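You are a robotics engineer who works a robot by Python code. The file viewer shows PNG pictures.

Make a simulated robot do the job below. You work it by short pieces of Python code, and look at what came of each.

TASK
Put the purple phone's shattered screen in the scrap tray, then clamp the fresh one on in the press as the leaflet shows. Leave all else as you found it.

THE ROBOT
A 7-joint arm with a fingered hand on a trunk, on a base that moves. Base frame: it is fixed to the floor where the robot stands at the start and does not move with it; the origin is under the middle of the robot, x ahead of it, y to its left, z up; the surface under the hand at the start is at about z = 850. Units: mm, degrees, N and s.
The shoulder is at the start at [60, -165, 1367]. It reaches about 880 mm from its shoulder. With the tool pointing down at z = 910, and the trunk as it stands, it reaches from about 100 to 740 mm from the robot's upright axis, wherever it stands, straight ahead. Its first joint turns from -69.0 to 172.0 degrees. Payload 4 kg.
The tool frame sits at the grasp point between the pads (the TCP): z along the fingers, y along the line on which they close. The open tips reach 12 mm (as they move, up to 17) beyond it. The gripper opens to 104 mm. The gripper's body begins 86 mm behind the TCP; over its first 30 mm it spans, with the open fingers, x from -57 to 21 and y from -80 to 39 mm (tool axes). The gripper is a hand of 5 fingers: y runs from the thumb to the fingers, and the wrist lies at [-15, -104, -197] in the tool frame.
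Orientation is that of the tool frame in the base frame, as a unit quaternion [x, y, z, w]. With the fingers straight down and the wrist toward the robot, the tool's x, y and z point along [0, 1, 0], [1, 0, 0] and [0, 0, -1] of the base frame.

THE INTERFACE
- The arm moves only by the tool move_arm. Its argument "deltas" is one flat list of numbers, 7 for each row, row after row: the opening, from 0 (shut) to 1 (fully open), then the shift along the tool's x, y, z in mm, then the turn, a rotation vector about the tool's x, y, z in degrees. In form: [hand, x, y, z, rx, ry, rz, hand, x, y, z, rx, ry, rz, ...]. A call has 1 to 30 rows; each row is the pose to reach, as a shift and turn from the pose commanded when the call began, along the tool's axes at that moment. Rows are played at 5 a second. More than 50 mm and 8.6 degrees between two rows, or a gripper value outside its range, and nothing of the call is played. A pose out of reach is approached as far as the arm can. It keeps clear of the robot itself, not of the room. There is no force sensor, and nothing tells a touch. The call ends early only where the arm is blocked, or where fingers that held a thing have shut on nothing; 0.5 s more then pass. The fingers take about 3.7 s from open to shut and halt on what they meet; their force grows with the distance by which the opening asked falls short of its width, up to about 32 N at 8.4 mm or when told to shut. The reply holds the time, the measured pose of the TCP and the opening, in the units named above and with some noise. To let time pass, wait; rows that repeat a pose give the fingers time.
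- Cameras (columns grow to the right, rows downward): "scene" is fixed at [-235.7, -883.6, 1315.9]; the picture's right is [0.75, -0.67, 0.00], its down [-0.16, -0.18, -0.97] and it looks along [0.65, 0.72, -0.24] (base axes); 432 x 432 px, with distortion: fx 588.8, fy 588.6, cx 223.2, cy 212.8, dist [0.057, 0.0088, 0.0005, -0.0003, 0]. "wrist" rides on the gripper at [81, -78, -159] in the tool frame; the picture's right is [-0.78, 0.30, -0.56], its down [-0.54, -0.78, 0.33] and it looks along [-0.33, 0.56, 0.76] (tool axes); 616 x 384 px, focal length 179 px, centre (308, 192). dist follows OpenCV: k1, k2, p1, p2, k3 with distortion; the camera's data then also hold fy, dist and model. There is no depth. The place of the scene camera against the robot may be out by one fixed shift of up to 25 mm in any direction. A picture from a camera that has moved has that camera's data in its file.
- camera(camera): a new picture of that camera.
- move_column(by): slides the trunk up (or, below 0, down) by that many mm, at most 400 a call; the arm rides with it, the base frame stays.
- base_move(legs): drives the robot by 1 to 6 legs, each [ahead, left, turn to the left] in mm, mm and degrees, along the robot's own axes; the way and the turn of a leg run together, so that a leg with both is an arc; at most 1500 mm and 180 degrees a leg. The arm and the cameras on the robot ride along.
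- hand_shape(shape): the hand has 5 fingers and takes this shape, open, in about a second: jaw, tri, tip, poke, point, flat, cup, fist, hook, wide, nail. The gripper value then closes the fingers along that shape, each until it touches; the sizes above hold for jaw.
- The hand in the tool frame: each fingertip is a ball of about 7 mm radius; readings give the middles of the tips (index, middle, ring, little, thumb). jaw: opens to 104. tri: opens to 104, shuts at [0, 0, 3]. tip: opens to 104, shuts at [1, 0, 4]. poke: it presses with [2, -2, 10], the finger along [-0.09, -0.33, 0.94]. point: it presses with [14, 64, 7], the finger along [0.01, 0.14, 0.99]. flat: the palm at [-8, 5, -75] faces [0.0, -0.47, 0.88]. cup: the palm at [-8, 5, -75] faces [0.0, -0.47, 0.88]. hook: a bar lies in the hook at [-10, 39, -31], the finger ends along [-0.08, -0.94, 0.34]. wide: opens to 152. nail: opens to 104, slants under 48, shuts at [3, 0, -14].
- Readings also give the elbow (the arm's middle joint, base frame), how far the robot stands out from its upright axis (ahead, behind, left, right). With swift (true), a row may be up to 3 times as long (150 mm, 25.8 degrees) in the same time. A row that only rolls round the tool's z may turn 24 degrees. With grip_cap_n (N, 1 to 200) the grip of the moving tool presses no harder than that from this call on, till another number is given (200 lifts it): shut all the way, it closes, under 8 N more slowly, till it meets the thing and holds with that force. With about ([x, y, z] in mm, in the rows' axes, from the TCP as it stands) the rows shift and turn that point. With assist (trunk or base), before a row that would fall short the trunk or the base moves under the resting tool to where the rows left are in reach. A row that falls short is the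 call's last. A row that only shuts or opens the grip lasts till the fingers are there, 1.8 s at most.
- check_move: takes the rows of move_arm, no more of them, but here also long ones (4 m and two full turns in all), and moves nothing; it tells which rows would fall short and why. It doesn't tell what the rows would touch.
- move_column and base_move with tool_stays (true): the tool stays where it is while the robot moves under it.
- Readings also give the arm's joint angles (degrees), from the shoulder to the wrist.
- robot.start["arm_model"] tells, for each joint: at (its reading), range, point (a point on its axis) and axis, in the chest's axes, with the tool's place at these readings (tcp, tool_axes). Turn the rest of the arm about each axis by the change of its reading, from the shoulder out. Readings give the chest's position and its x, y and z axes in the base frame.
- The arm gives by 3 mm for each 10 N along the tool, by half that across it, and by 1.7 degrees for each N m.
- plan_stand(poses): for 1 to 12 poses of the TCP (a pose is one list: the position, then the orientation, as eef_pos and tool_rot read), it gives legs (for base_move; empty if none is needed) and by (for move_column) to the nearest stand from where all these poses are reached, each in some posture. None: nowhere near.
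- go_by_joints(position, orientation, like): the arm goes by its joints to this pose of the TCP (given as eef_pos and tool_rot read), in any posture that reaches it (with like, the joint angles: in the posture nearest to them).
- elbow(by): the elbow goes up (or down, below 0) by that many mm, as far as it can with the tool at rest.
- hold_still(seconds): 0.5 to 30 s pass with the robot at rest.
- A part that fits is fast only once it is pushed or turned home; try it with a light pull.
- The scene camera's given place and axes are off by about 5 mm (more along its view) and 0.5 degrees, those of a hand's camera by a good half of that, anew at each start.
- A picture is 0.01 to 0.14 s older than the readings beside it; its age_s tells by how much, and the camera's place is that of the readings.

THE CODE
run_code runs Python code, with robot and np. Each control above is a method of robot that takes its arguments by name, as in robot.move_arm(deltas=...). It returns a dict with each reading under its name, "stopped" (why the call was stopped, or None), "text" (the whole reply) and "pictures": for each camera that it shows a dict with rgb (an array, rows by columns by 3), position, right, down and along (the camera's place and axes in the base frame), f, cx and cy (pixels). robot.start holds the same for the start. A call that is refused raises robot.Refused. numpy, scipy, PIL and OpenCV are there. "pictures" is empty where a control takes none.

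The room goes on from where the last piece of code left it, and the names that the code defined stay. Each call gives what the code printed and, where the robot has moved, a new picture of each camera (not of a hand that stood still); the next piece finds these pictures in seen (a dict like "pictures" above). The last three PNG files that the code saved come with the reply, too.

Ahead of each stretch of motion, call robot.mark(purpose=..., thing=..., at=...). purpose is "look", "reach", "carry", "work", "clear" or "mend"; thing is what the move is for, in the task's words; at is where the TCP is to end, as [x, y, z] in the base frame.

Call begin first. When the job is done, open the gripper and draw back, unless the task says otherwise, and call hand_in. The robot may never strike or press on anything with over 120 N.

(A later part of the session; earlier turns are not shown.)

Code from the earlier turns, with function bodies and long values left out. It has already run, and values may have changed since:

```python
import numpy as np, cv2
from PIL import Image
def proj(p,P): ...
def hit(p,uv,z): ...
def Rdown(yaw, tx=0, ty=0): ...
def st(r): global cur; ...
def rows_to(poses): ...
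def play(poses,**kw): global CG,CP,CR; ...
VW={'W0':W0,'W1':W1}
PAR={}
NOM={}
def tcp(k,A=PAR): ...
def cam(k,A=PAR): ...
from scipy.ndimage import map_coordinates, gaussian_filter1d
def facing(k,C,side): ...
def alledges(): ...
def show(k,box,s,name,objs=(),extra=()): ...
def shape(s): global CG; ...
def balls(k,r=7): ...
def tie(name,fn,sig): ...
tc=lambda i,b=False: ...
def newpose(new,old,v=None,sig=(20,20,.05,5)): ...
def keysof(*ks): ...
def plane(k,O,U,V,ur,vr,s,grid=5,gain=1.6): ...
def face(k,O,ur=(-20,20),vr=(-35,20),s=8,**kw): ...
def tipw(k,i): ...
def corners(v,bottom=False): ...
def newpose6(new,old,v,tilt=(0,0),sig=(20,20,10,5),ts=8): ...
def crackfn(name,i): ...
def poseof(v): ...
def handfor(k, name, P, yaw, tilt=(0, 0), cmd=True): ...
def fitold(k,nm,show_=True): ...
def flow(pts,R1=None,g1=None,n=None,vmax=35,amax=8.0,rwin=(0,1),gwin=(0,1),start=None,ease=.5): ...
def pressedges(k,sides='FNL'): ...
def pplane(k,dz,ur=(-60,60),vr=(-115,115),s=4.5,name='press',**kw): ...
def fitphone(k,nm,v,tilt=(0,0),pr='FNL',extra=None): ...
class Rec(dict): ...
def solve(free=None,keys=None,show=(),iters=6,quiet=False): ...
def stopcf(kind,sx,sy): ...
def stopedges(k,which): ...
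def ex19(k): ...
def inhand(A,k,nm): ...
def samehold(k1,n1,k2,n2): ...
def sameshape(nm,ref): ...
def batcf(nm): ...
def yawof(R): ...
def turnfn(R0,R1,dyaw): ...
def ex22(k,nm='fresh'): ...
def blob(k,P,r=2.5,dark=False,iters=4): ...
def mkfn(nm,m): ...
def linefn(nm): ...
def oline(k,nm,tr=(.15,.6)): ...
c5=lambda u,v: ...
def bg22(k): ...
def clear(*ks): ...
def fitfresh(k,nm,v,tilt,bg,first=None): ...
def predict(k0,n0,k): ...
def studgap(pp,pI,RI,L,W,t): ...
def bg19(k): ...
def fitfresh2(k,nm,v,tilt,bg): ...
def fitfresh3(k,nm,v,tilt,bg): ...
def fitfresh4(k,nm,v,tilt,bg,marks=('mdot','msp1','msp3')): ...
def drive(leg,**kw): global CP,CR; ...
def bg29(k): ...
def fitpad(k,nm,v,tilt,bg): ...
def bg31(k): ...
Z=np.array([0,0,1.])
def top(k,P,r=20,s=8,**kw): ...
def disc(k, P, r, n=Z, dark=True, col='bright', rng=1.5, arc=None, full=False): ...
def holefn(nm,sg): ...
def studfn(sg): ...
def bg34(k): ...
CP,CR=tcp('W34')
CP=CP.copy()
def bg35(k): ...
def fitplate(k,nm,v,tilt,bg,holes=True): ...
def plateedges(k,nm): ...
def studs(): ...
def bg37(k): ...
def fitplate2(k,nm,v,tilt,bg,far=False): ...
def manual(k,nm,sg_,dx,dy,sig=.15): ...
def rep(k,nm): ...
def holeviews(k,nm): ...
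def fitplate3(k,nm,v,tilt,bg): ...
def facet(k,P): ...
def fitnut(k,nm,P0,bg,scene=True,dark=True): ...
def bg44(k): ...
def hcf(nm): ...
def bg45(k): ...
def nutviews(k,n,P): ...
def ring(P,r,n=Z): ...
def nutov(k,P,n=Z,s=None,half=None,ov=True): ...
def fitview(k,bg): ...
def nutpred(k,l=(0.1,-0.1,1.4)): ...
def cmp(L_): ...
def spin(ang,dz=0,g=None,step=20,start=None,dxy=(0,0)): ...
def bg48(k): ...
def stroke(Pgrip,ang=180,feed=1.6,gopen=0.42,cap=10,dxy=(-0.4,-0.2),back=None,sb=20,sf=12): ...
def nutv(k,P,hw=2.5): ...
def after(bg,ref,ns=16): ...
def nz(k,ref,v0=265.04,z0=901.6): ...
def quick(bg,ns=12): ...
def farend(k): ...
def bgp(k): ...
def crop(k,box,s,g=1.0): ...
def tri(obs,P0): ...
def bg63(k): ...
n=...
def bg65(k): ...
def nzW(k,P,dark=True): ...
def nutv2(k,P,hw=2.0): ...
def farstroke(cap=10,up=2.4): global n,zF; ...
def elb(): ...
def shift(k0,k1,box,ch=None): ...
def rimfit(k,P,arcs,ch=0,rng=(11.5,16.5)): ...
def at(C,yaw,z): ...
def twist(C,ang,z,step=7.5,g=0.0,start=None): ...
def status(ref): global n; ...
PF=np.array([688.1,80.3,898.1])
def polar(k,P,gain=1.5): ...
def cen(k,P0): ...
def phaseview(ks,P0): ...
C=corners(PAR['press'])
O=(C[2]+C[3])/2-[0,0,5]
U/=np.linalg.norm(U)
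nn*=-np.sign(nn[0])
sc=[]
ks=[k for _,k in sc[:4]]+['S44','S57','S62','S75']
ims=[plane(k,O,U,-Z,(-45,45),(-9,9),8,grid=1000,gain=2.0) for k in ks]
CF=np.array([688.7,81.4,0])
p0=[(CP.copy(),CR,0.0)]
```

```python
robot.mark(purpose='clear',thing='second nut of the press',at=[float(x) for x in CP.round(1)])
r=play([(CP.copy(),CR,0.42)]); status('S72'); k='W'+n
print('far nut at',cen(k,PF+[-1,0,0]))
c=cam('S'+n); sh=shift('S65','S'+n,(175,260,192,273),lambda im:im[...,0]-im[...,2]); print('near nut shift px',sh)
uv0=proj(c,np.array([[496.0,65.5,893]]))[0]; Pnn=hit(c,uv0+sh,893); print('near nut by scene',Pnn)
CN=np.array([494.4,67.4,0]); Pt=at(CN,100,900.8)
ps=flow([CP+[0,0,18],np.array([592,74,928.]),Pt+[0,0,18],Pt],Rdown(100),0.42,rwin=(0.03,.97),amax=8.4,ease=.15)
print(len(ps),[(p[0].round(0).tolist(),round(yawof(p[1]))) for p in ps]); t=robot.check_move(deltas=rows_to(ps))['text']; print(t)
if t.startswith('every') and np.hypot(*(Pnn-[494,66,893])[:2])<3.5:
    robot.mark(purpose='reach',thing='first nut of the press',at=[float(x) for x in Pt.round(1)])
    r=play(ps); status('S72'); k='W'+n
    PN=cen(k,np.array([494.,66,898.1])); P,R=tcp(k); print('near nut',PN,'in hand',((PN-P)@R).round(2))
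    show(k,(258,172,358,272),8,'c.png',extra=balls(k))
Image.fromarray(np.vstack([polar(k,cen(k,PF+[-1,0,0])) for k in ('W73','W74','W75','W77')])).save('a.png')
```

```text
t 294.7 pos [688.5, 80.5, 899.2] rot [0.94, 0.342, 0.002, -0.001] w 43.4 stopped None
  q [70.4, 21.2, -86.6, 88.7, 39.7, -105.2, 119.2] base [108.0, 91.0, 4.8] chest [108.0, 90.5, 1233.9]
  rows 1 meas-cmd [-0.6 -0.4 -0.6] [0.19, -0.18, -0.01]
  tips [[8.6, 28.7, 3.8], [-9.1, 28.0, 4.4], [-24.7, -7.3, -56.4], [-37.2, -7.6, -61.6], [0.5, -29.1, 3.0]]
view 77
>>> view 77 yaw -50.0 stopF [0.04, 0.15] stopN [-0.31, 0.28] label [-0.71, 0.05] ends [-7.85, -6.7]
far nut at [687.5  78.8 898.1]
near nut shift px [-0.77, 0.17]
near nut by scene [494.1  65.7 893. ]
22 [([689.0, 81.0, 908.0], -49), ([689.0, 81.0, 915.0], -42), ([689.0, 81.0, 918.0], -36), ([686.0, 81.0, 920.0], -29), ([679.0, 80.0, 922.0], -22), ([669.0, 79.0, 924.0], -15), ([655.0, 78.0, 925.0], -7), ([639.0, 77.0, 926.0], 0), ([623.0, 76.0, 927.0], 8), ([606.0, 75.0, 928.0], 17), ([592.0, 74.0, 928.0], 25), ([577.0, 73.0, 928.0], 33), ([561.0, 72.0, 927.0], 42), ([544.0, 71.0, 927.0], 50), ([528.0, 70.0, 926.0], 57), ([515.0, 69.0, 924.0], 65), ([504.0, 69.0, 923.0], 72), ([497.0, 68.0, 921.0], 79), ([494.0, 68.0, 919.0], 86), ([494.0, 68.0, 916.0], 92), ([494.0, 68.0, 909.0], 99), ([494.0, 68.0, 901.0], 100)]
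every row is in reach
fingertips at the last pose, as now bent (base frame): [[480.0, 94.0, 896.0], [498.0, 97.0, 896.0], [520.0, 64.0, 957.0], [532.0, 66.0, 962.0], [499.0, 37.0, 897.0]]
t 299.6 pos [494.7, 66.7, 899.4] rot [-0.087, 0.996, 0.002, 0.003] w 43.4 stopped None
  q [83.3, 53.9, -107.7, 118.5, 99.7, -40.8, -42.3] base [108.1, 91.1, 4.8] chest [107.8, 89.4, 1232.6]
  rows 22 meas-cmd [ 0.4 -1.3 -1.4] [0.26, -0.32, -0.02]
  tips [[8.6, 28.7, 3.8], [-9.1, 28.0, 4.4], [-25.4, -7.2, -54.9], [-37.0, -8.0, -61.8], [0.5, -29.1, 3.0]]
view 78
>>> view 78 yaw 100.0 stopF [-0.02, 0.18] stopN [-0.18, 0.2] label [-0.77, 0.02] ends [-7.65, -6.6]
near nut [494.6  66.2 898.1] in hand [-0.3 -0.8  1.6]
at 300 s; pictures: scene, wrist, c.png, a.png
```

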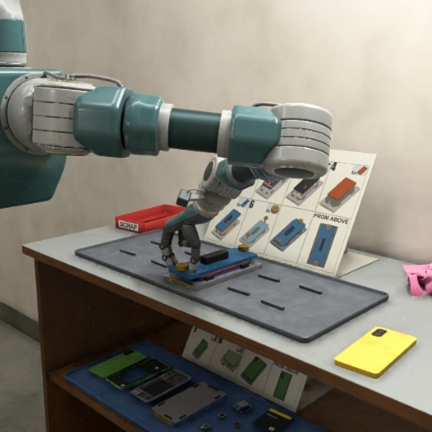

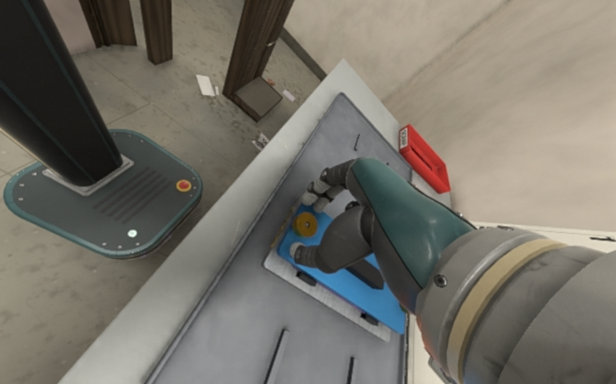

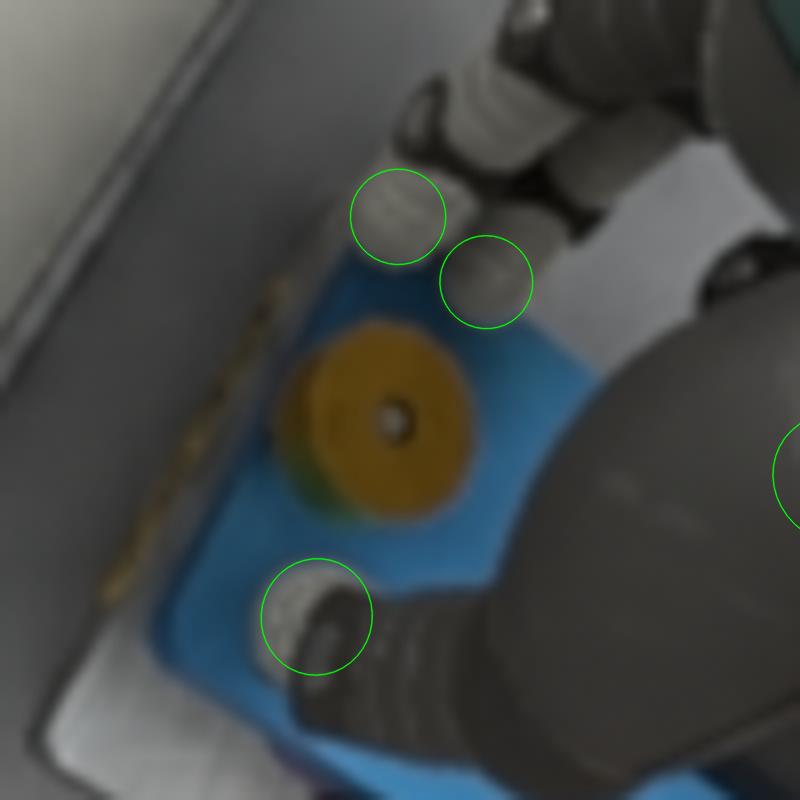

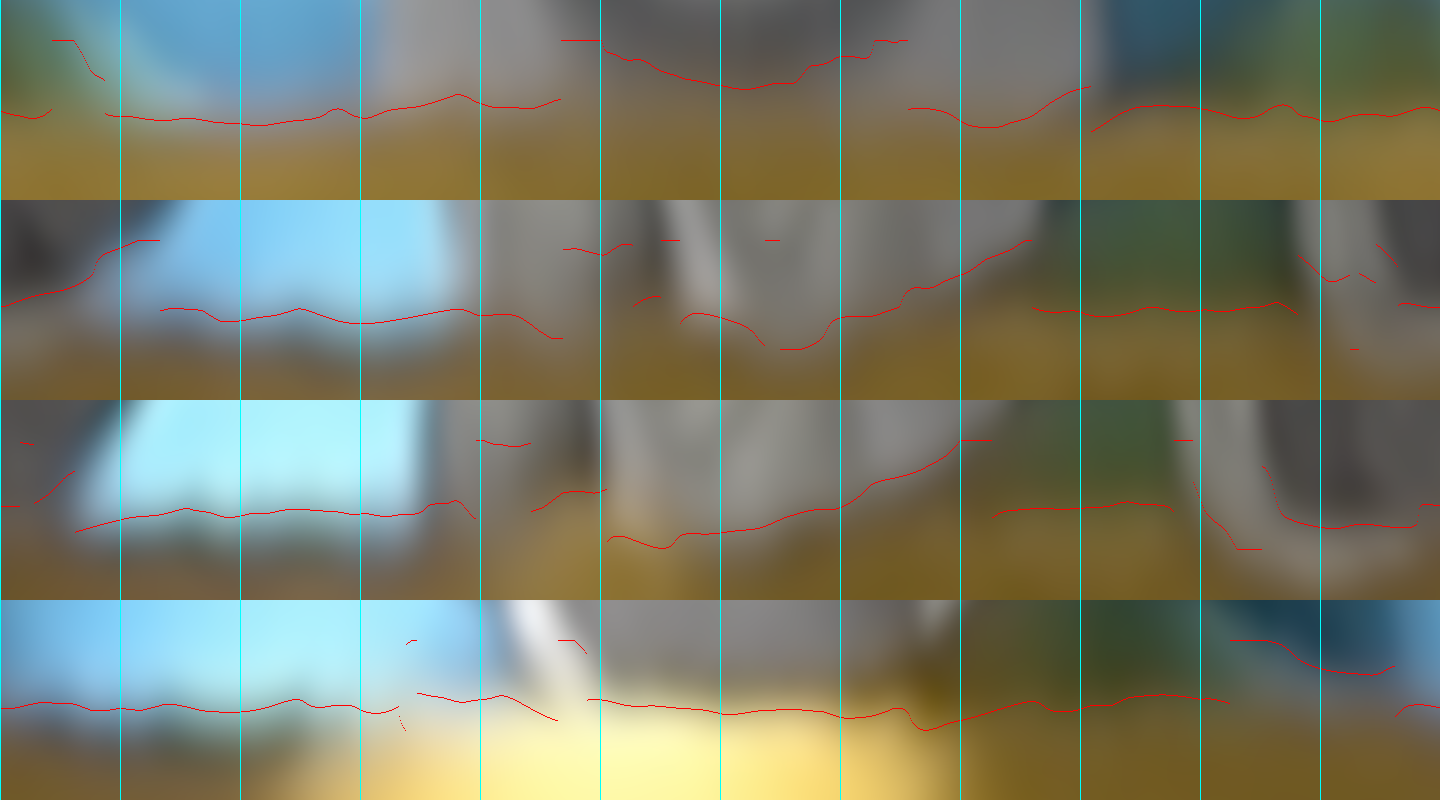

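```python
CN=np.array([494.5,67.3,0])
robot.mark(purpose='work',thing='first nut of the press',at=[float(x) for x in at(CN,-30,899.9).round(1)])
p0=[(CP.copy(),CR,0.0)]
r=play(p0+twist(CN,112,900.0,step=9,start=p0[-1]),grip_cap_n=12); status('S78')
PN=np.array([494.5,66,897.9])
def cen(k,P0):
    c=dict(cam(k)); uv=proj(c,np.array([P0]))[0]; im=c['rgb'].astype(float); im=im[...,2]-.35*im[...,0]
    for _ in range(5):
        s=np.arange(-3.5,3.51,.25); U,V=np.meshgrid(uv[0]+s,uv[1]+s); v=map_coordinates(im,[V,U],order=3); m=(U-uv[0])**2+(V-uv[1])**2<=3.5**2
        lo,hi=np.percentile(v[m],25),v[m].max(); wg=np.clip(v-(lo+.45*(hi-lo)),0,None)*m; uv=np.array([(U*wg).sum(),(V*wg).sum()])/wg.sum()
    P=hit(c,uv,P0[2]); d=P-c['position']; d[2]=0; return P+0.3*d/np.linalg.norm(d)
phaseview(['W59','W61','W78','W79'],PN)
Image.fromarray(np.vstack([crop(k,(150,235,270,295),10,1.4) for k in ['S77','S'+n]])).save('c.png')
```

```text
t 303.9 pos [494.2, 66.9, 899.6] rot [0.776, 0.631, 0.001, 0.002] w 18.9 stopped None
  q [59.0, 38.3, -90.9, 135.6, 23.1, -106.5, 106.8] base [108.1, 91.0, 4.8] chest [107.4, 90.3, 1232.4]
  rows 14 meas-cmd [-0.9 -0.3 -0.4] [-0.11, -0.23, 0.23]
  tips [[10.0, 15.1, 4.1], [-9.4, 16.7, 3.2], [-24.8, -3.3, -66.0], [-36.8, -5.2, -70.1], [0.6, -18.1, 3.0]]
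view 79
>>> view 79 yaw -12.0 stopF [0.09, -0.03] stopN [0.06, -0.01] label [-0.09, -0.0] ends [-7.7, -7.1]
at 304 s; pictures: scene, wrist, a.png, b.png, c.png
```

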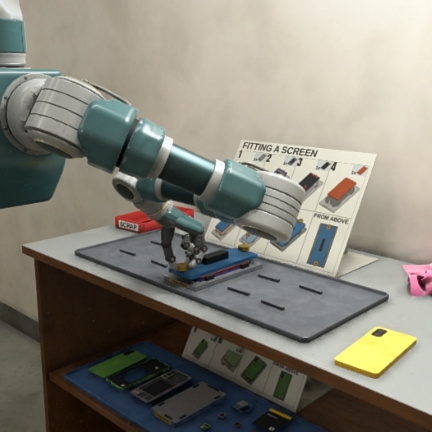

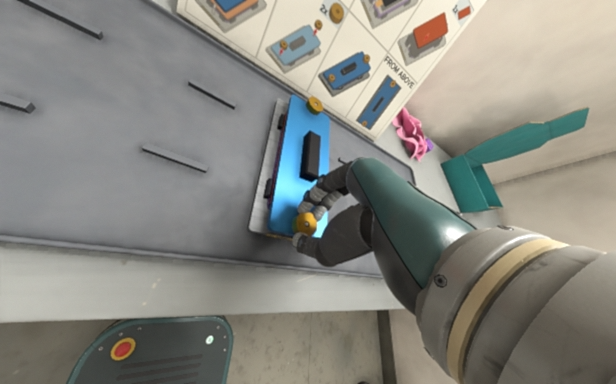

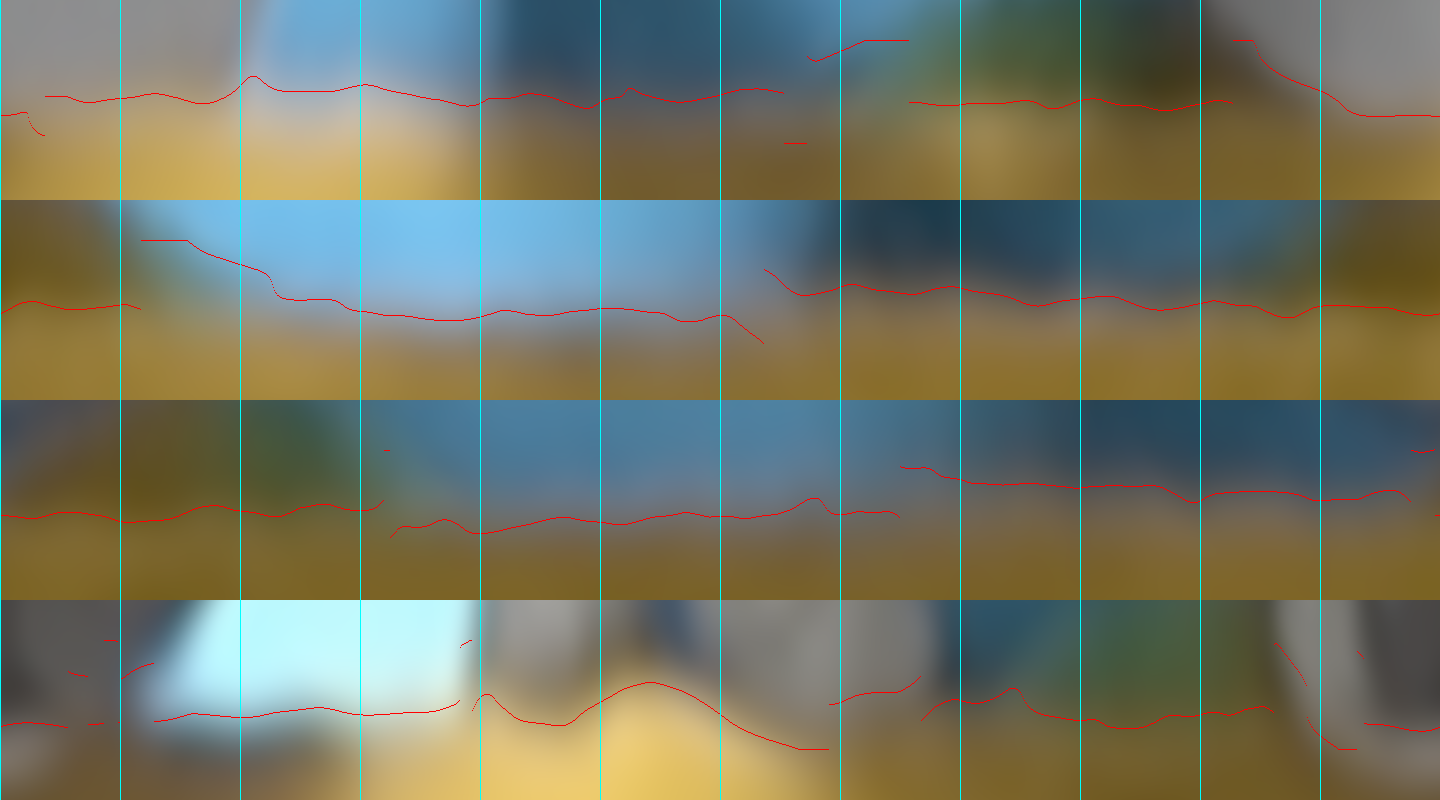

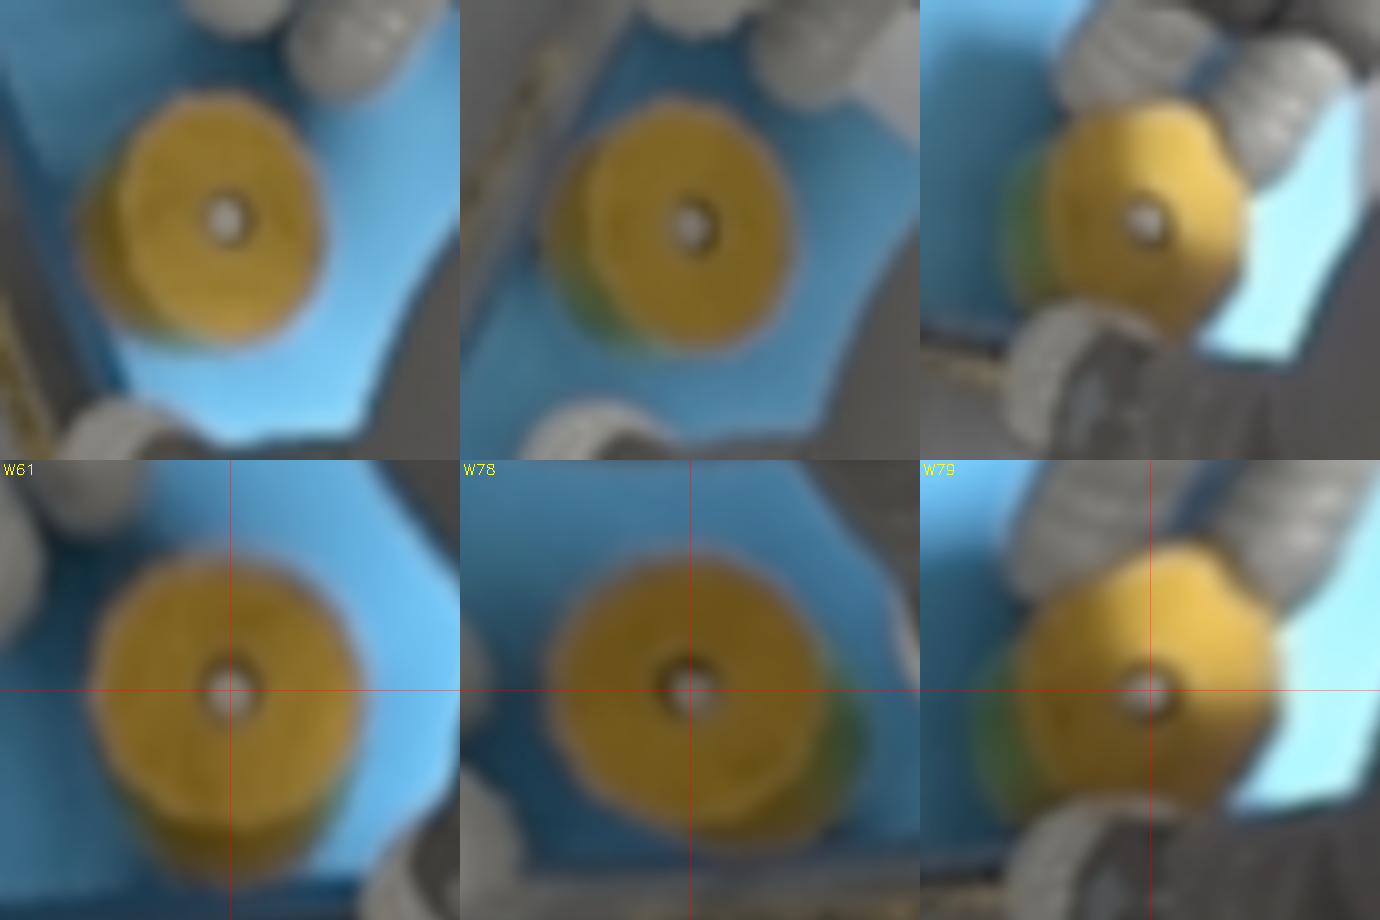

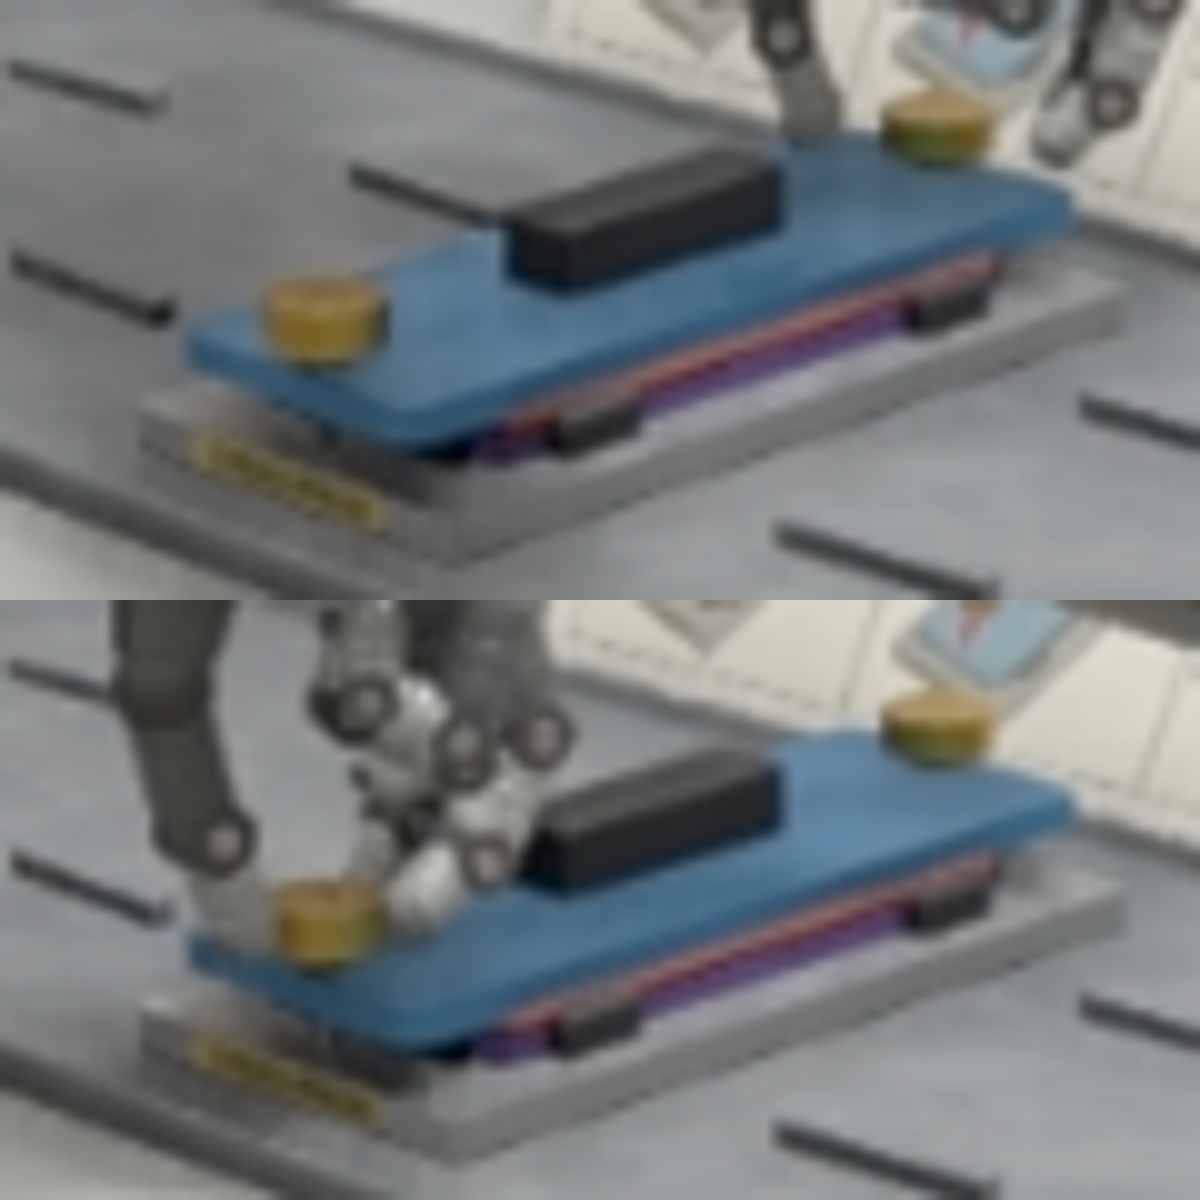

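```python
print(cur['elbow'])
p0=[(CP.copy(),CR,0.0)]; ps=p0+twist(CN,18,899.9,step=6); t=robot.check_move(deltas=rows_to(ps))['text']; print(t)
if t.startswith('every'):
    r=play(ps,grip_cap_n=20); status('S78'); print(cur['elbow'])
    phaseview(['W59','W78','W79','W80'],PN)
    Image.fromarray(np.vstack([crop(k,(150,235,270,295),10,1.4) for k in ['S79','S'+n]])).save('c.png')
    for k in ('S48','S59','S77','S78','S79','S80'): print(k,nz(k,np.array([494.5,66,898])))
```

```text
[434.7, -238.8, 1089.2]
every row is in reach
fingertips at the last pose, as now bent (base frame): [[513.0, 67.0, 895.0], [504.0, 50.0, 896.0], [479.0, 46.0, 965.0], [472.0, 36.0, 969.0], [479.0, 76.0, 896.0]]
t 305.2 pos [499.6, 66.5, 899.9] rot [0.867, 0.498, 0.004, -0.002] w 14.0 stopped None
  q [65.3, 31.8, -95.9, 131.1, 33.2, -115.2, 129.1] base [108.4, 91.1, 4.8] chest [110.7, 89.2, 1234.2]
  rows 4 meas-cmd [ 4.6 -0.5  0. ] [0.43, -0.28, -0.25]
  tips [[6.5, 10.7, 2.3], [-8.0, 12.2, 3.0], [-24.8, -3.3, -66.0], [-36.8, -5.2, -70.1], [12.3, 1.1, -2.6]]
view 80
>>> view 80 yaw -30.0 stopF [-0.44, 0.29] stopN [-0.39, 0.56] label [-0.61, 0.59] ends [-8.2, -7.75]
[462.0, -206.6, 1106.6]
S48 901.689485458613
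S59 897.9310961968681
S77 898.110067114094
S78 898.0205816554811
S79 897.6514541387025
S80 896.5328859060403
at 305 s; pictures: scene, wrist, a.png, b.png, c.png
```

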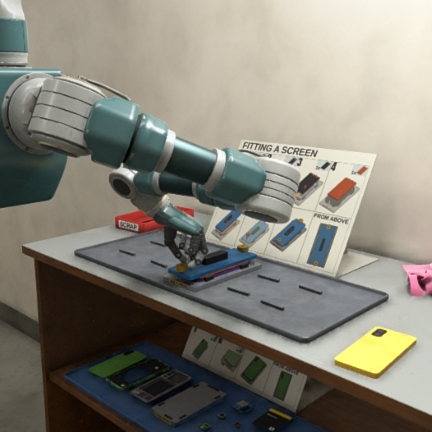

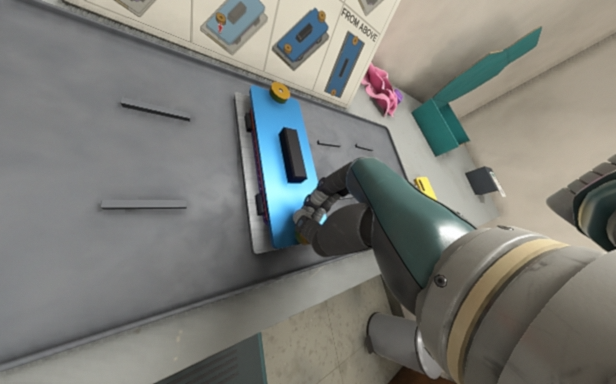

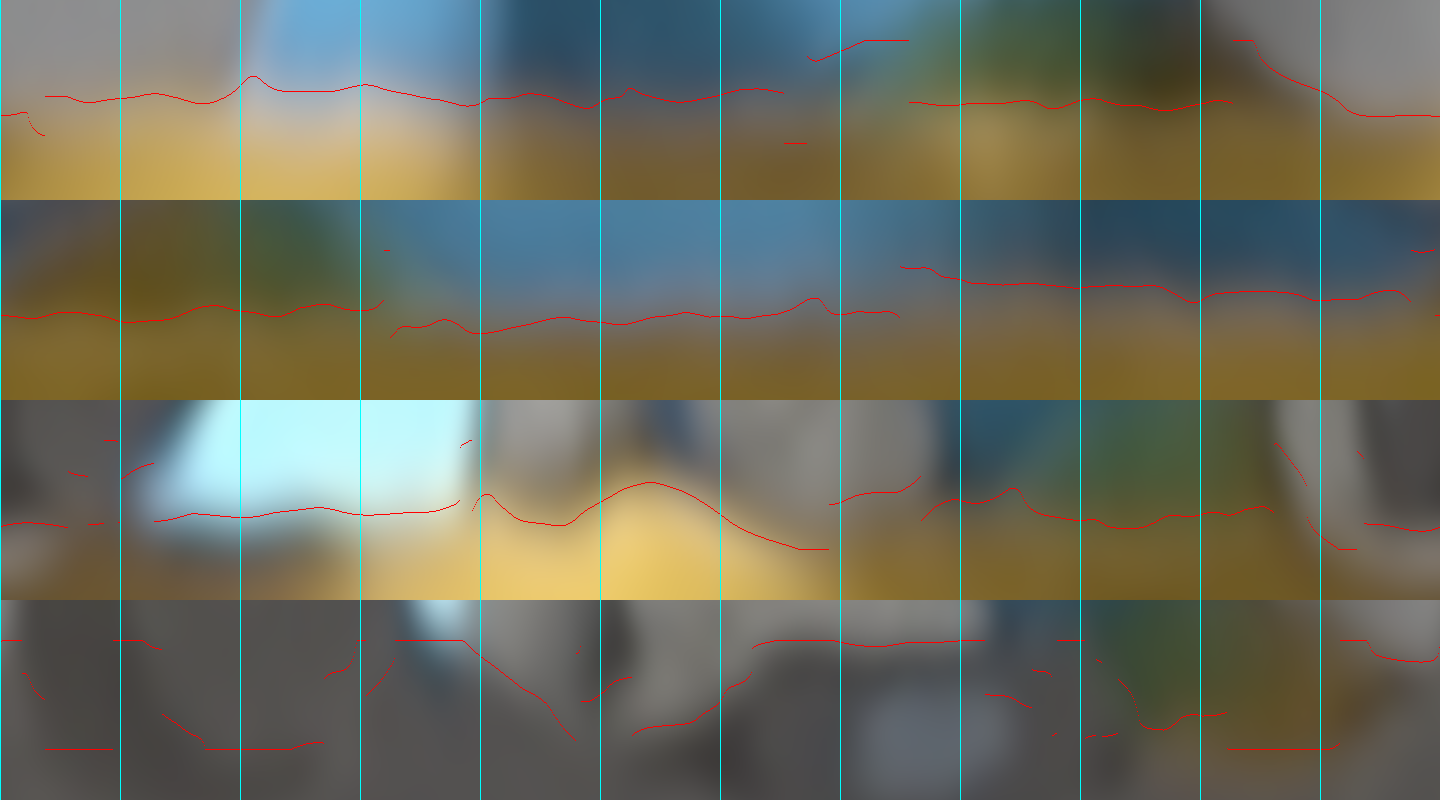

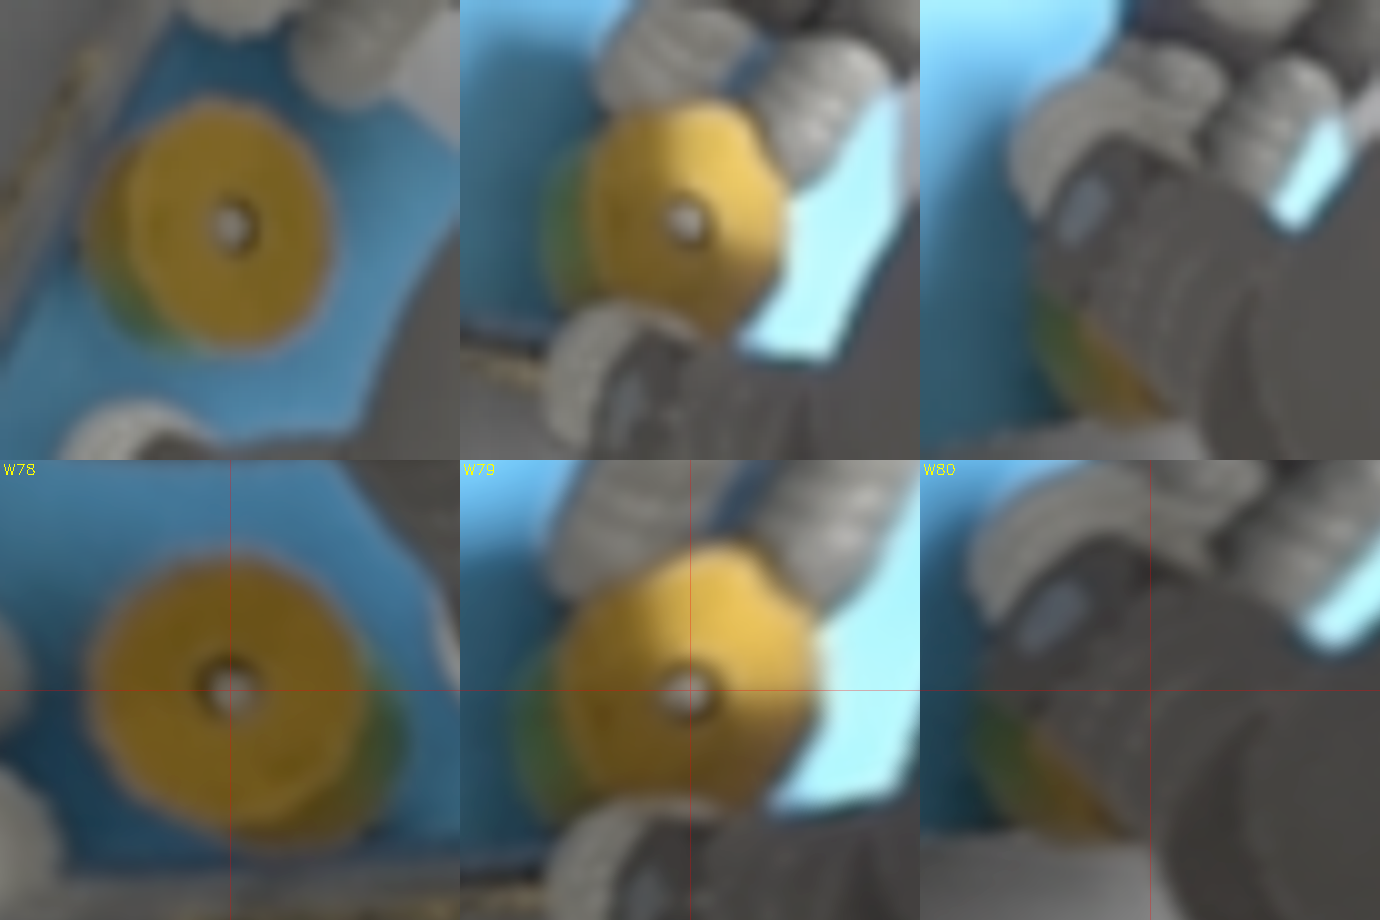

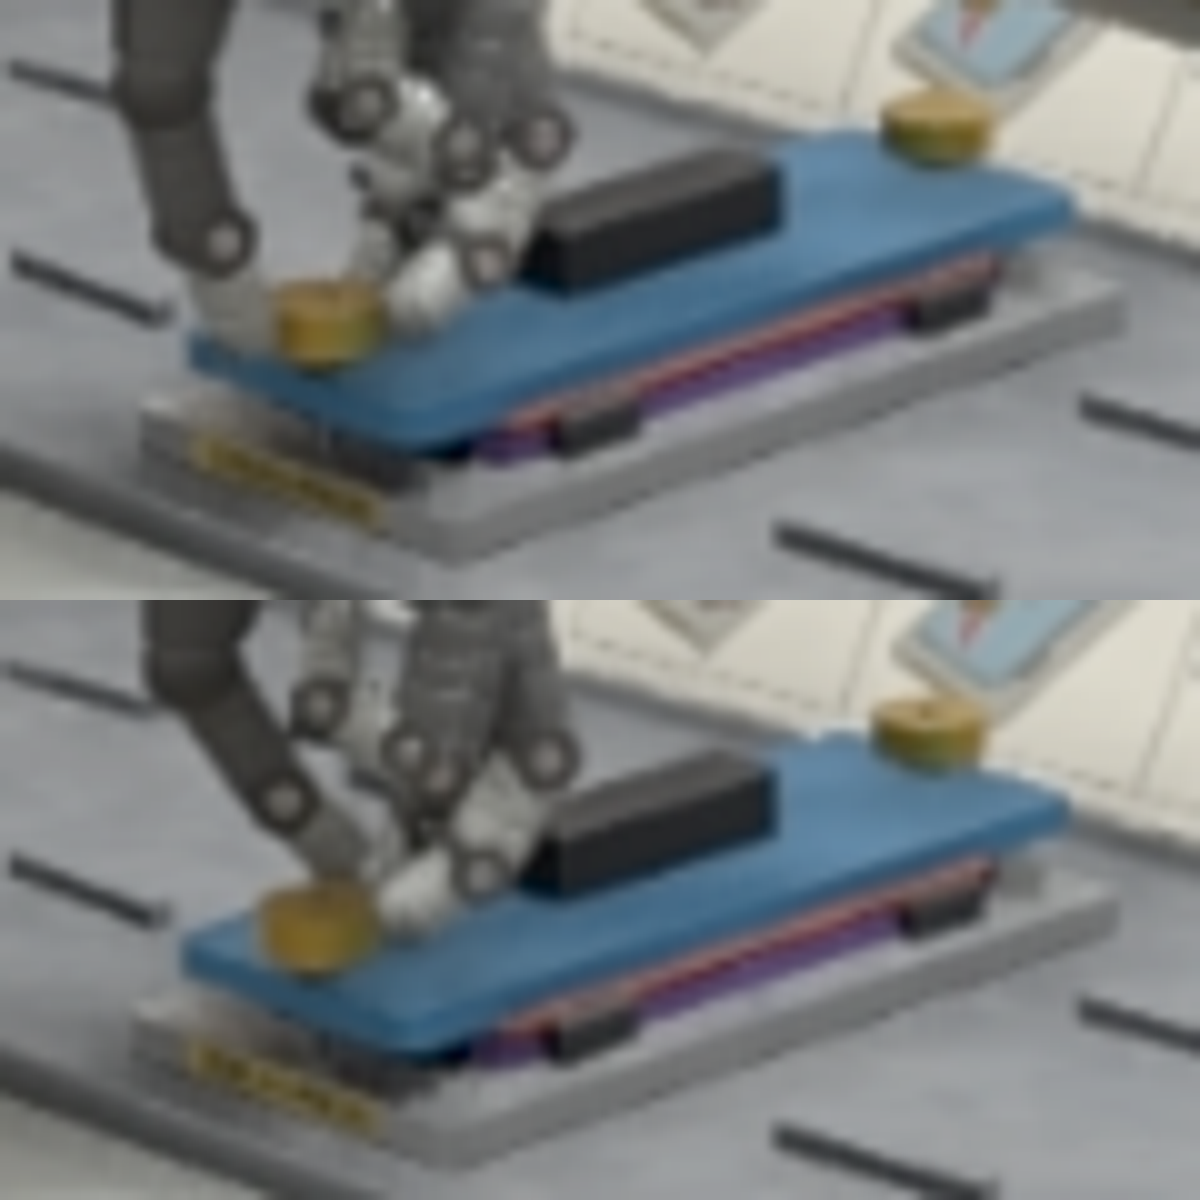

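```python
ex,ey=CR[:,0],CR[:,1]
Pq=CP+[-1.5,-1,16]
robot.mark(purpose='mend',thing='first nut of the press',at=[float(x) for x in Pq.round(1)])
ps=[(CP+5*ey+2*ex,CR,0.16),(CP+8*ey+3.5*ex+[0,0,3],CR,0.2),(CP+7*ey+3.5*ex+[0,0,10],CR,0.26),(CP+3*ey+2*ex+[0,0,15],CR,0.34),(Pq,CR,0.42)]
r=play(ps,grip_cap_n=10); status('S79'); k='W'+n
PN=cen(k,np.array([492.,65,897.8])); P,R=tcp(k); print('near nut',PN,'in hand',((PN-P)@R).round(2))
Image.fromarray(np.vstack([polar('W78',cen('W78',np.array([494.5,66,897.9]))),polar('W79',cen('W79',np.array([494.5,66,897.9]))),polar(k,cen(k,PN))])).save('a.png')
show(k,(198,62,398,292),5,'b.png')
Image.fromarray(np.vstack([crop(k,(150,235,270,295),10,1.4) for k in ['S77','S'+n]])).save('c.png')
```

```text
t 306.8 pos [493.5, 64.9, 914.3] rot [0.866, 0.5, 0.0, 0.0] w 42.2 stopped None
  q [74.7, 30.7, -102.2, 132.9, 41.4, -112.5, 135.3] base [108.0, 91.0, 4.8] chest [107.4, 90.9, 1233.2]
  rows 5 meas-cmd [-0.  -1.1 -1.6] [0.0, 0.0, 0.0]
  tips [[9.2, 28.8, 4.1], [-8.9, 28.8, 3.8], [-24.9, -7.2, -56.1], [-36.9, -8.3, -63.1], [-0.9, -29.7, 3.3]]
view 81
>>> view 81 yaw -30.0 stopF [-0.88, 0.47] stopN [-0.76, 0.78] label [-0.84, 0.71] ends [-8.35, -7.65]
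near nut [490.   63.5 897.8] in hand [-2.9 -2.6 16.6]
at 307 s; pictures: scene, wrist, a.png, b.png, c.png
```

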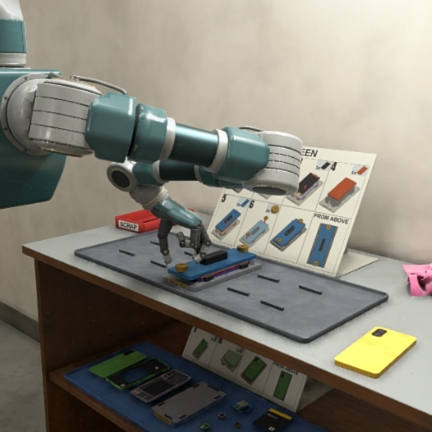

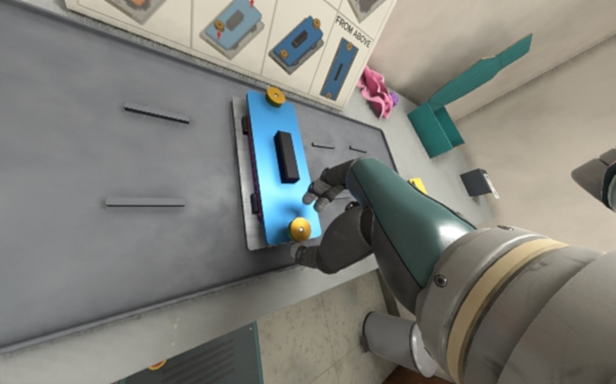

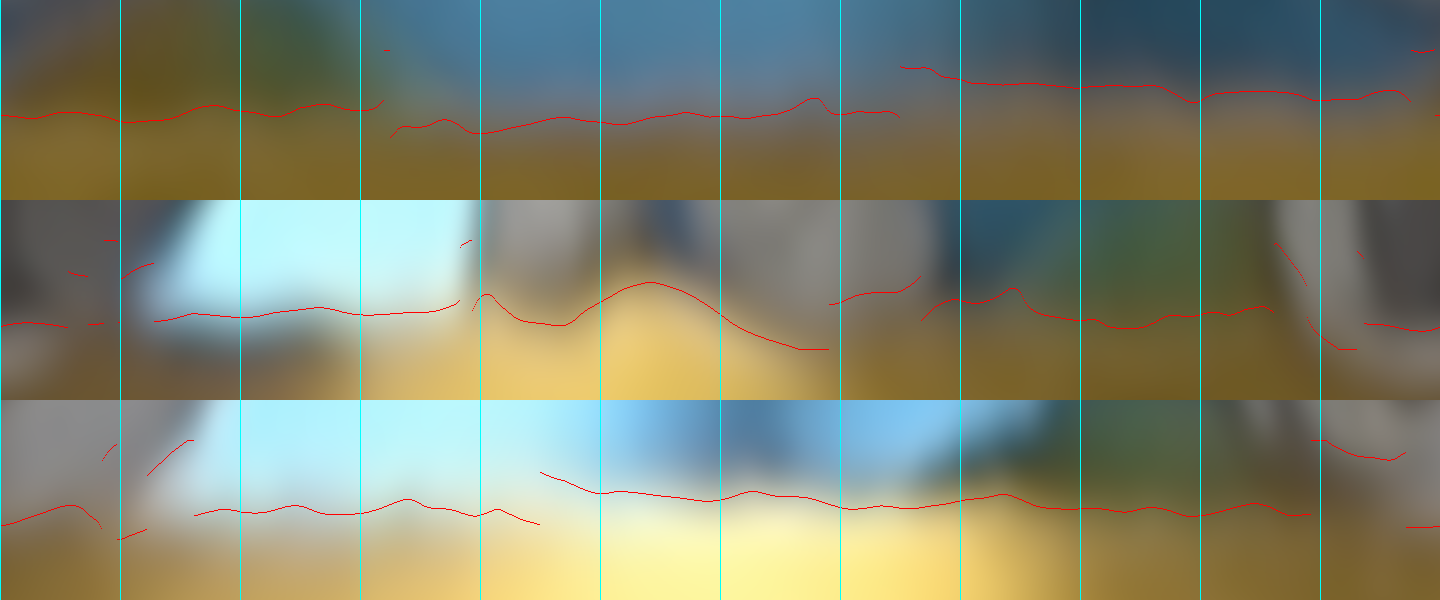

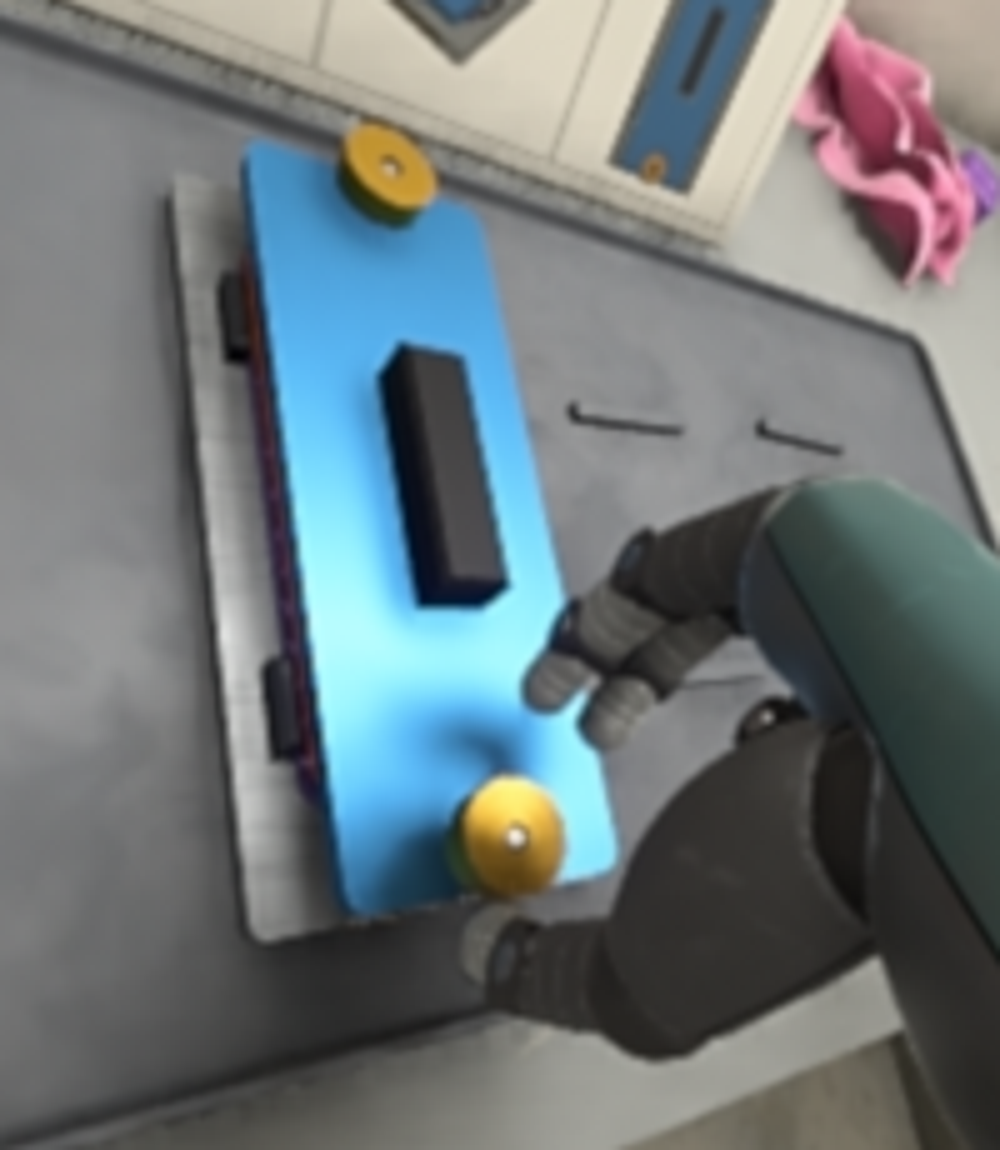

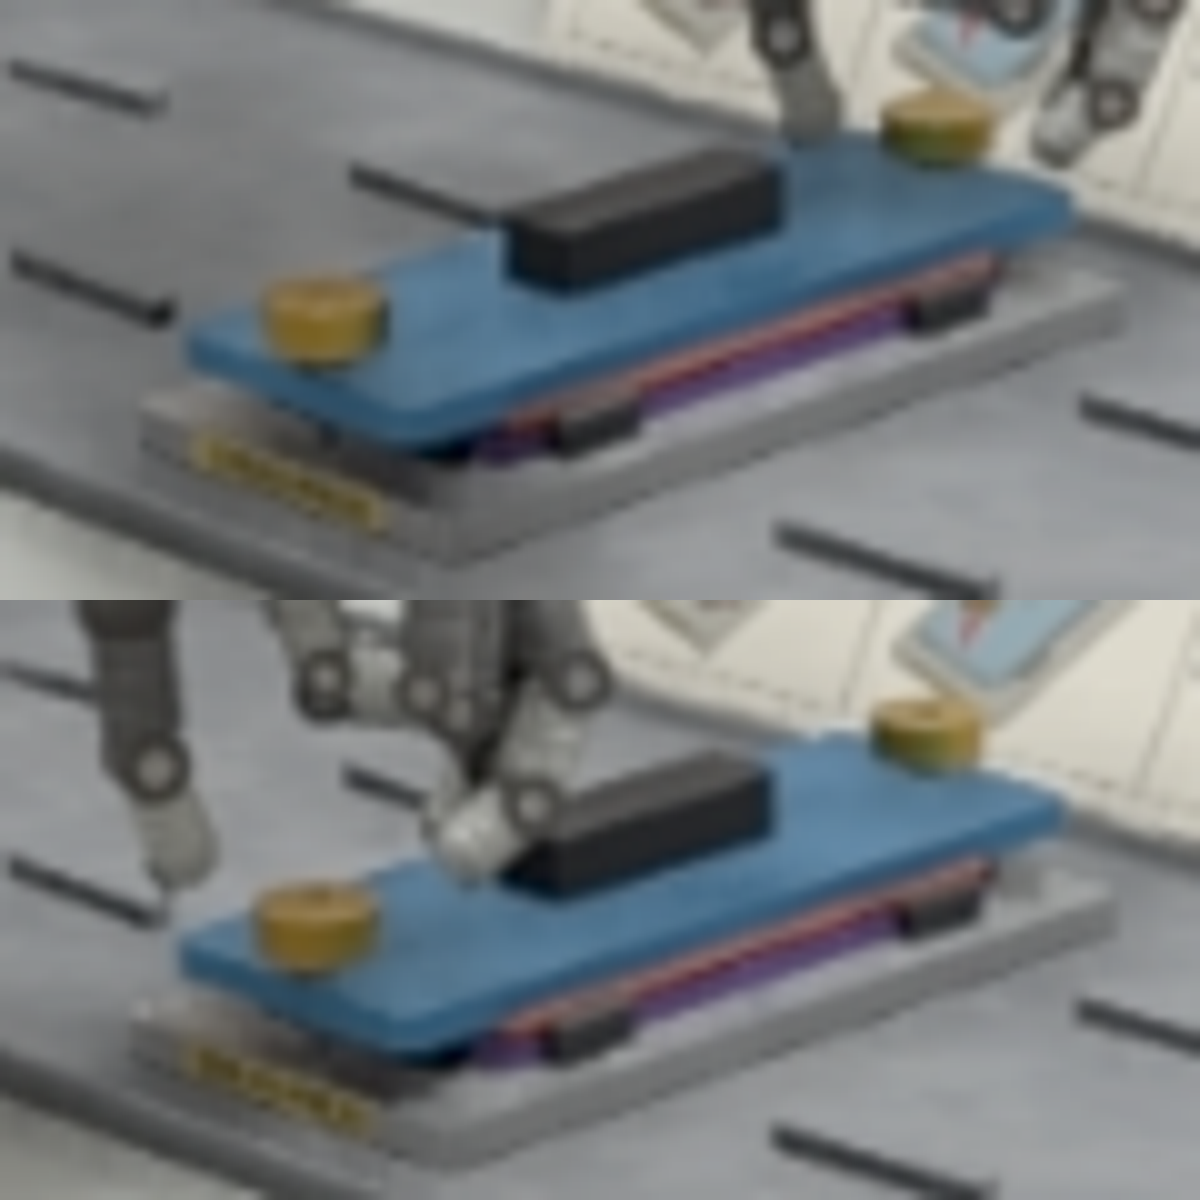

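```python
CN=np.array([490.2,64.7,0]); Pt=at(CN,0,900.8)
robot.mark(purpose='reach',thing='first nut of the press',at=[float(x) for x in Pt.round(1)])
ps=flow([Pt+[0.3,0,8],Pt],Rdown(0),0.42,amax=8.4,ease=0.1); r=play(ps); status('S81'); k0='W'+n
PN=cen(k0,np.array([490.,63.5,897.7])); P,R=tcp(k0); ih=(PN-P)@R; print('near nut',PN,'in hand',ih.round(2))
CN[:2]+=(R@(np.array([ih[0],ih[1]+0.6,0])))[:2]*0.8; print(CN)
robot.mark(purpose='work',thing='first nut of the press',at=[float(x) for x in at(CN,-21,900.0).round(1)])
p0=[(CP.copy(),CR,0.0)]
r=play(p0+twist(CN,21,900.0,step=7,start=p0[-1]),grip_cap_n=12); status('S81'); k='W'+n
phaseview(['W81',k0,k],PN)
```

```text
t 308.1 pos [490.2, 62.7, 899.8] rot [0.705, 0.709, 0.0, 0.0] w 43.5 stopped None
  q [81.8, 39.6, -114.7, 138.4, 27.8, -89.2, 112.8] base [108.1, 91.1, 4.8] chest [107.4, 89.3, 1233.3]
  rows 4 meas-cmd [-0.6 -2.  -1. ] [0.0, 0.0, 0.32]
  tips [[9.2, 28.8, 4.1], [-8.9, 28.8, 3.8], [-24.9, -7.2, -56.1], [-36.3, -7.6, -62.2], [0.5, -30.2, 3.6]]
view 82
>>> view 82 yaw -0.0 stopF [-0.0, -0.0] stopN [0.0, 0.03] label [0.14, 0.06] ends [-8.35, -7.55]
near nut [490.9  63.  897.7] in hand [0.1 0.1 2.2]
[490.7  64.7   0. ]
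t 310.6 pos [490.7, 65.1, 899.2] rot [0.822, 0.57, 0.0, 0.0] w 17.4 stopped None
  q [75.9, 33.2, -107.3, 134.6, 35.4, -105.4, 128.9] base [108.1, 91.1, 4.8] chest [108.0, 90.5, 1233.0]
  rows 4 meas-cmd [-0.6  0.6 -0.8] [0.0, 0.0, 0.48]
  tips [[9.1, 14.8, 3.6], [-8.1, 16.9, 4.2], [-25.0, -5.1, -64.1], [-37.2, -6.7, -69.1], [-3.7, -19.2, 2.7]]
view 83
>>> view 83 yaw -21.0 stopF [0.02, 0.04] stopN [0.02, 0.07] label [0.26, 0.15] ends [-8.55, -8.0]
at 311 s; pictures: scene, wrist, a.png, b.png
```

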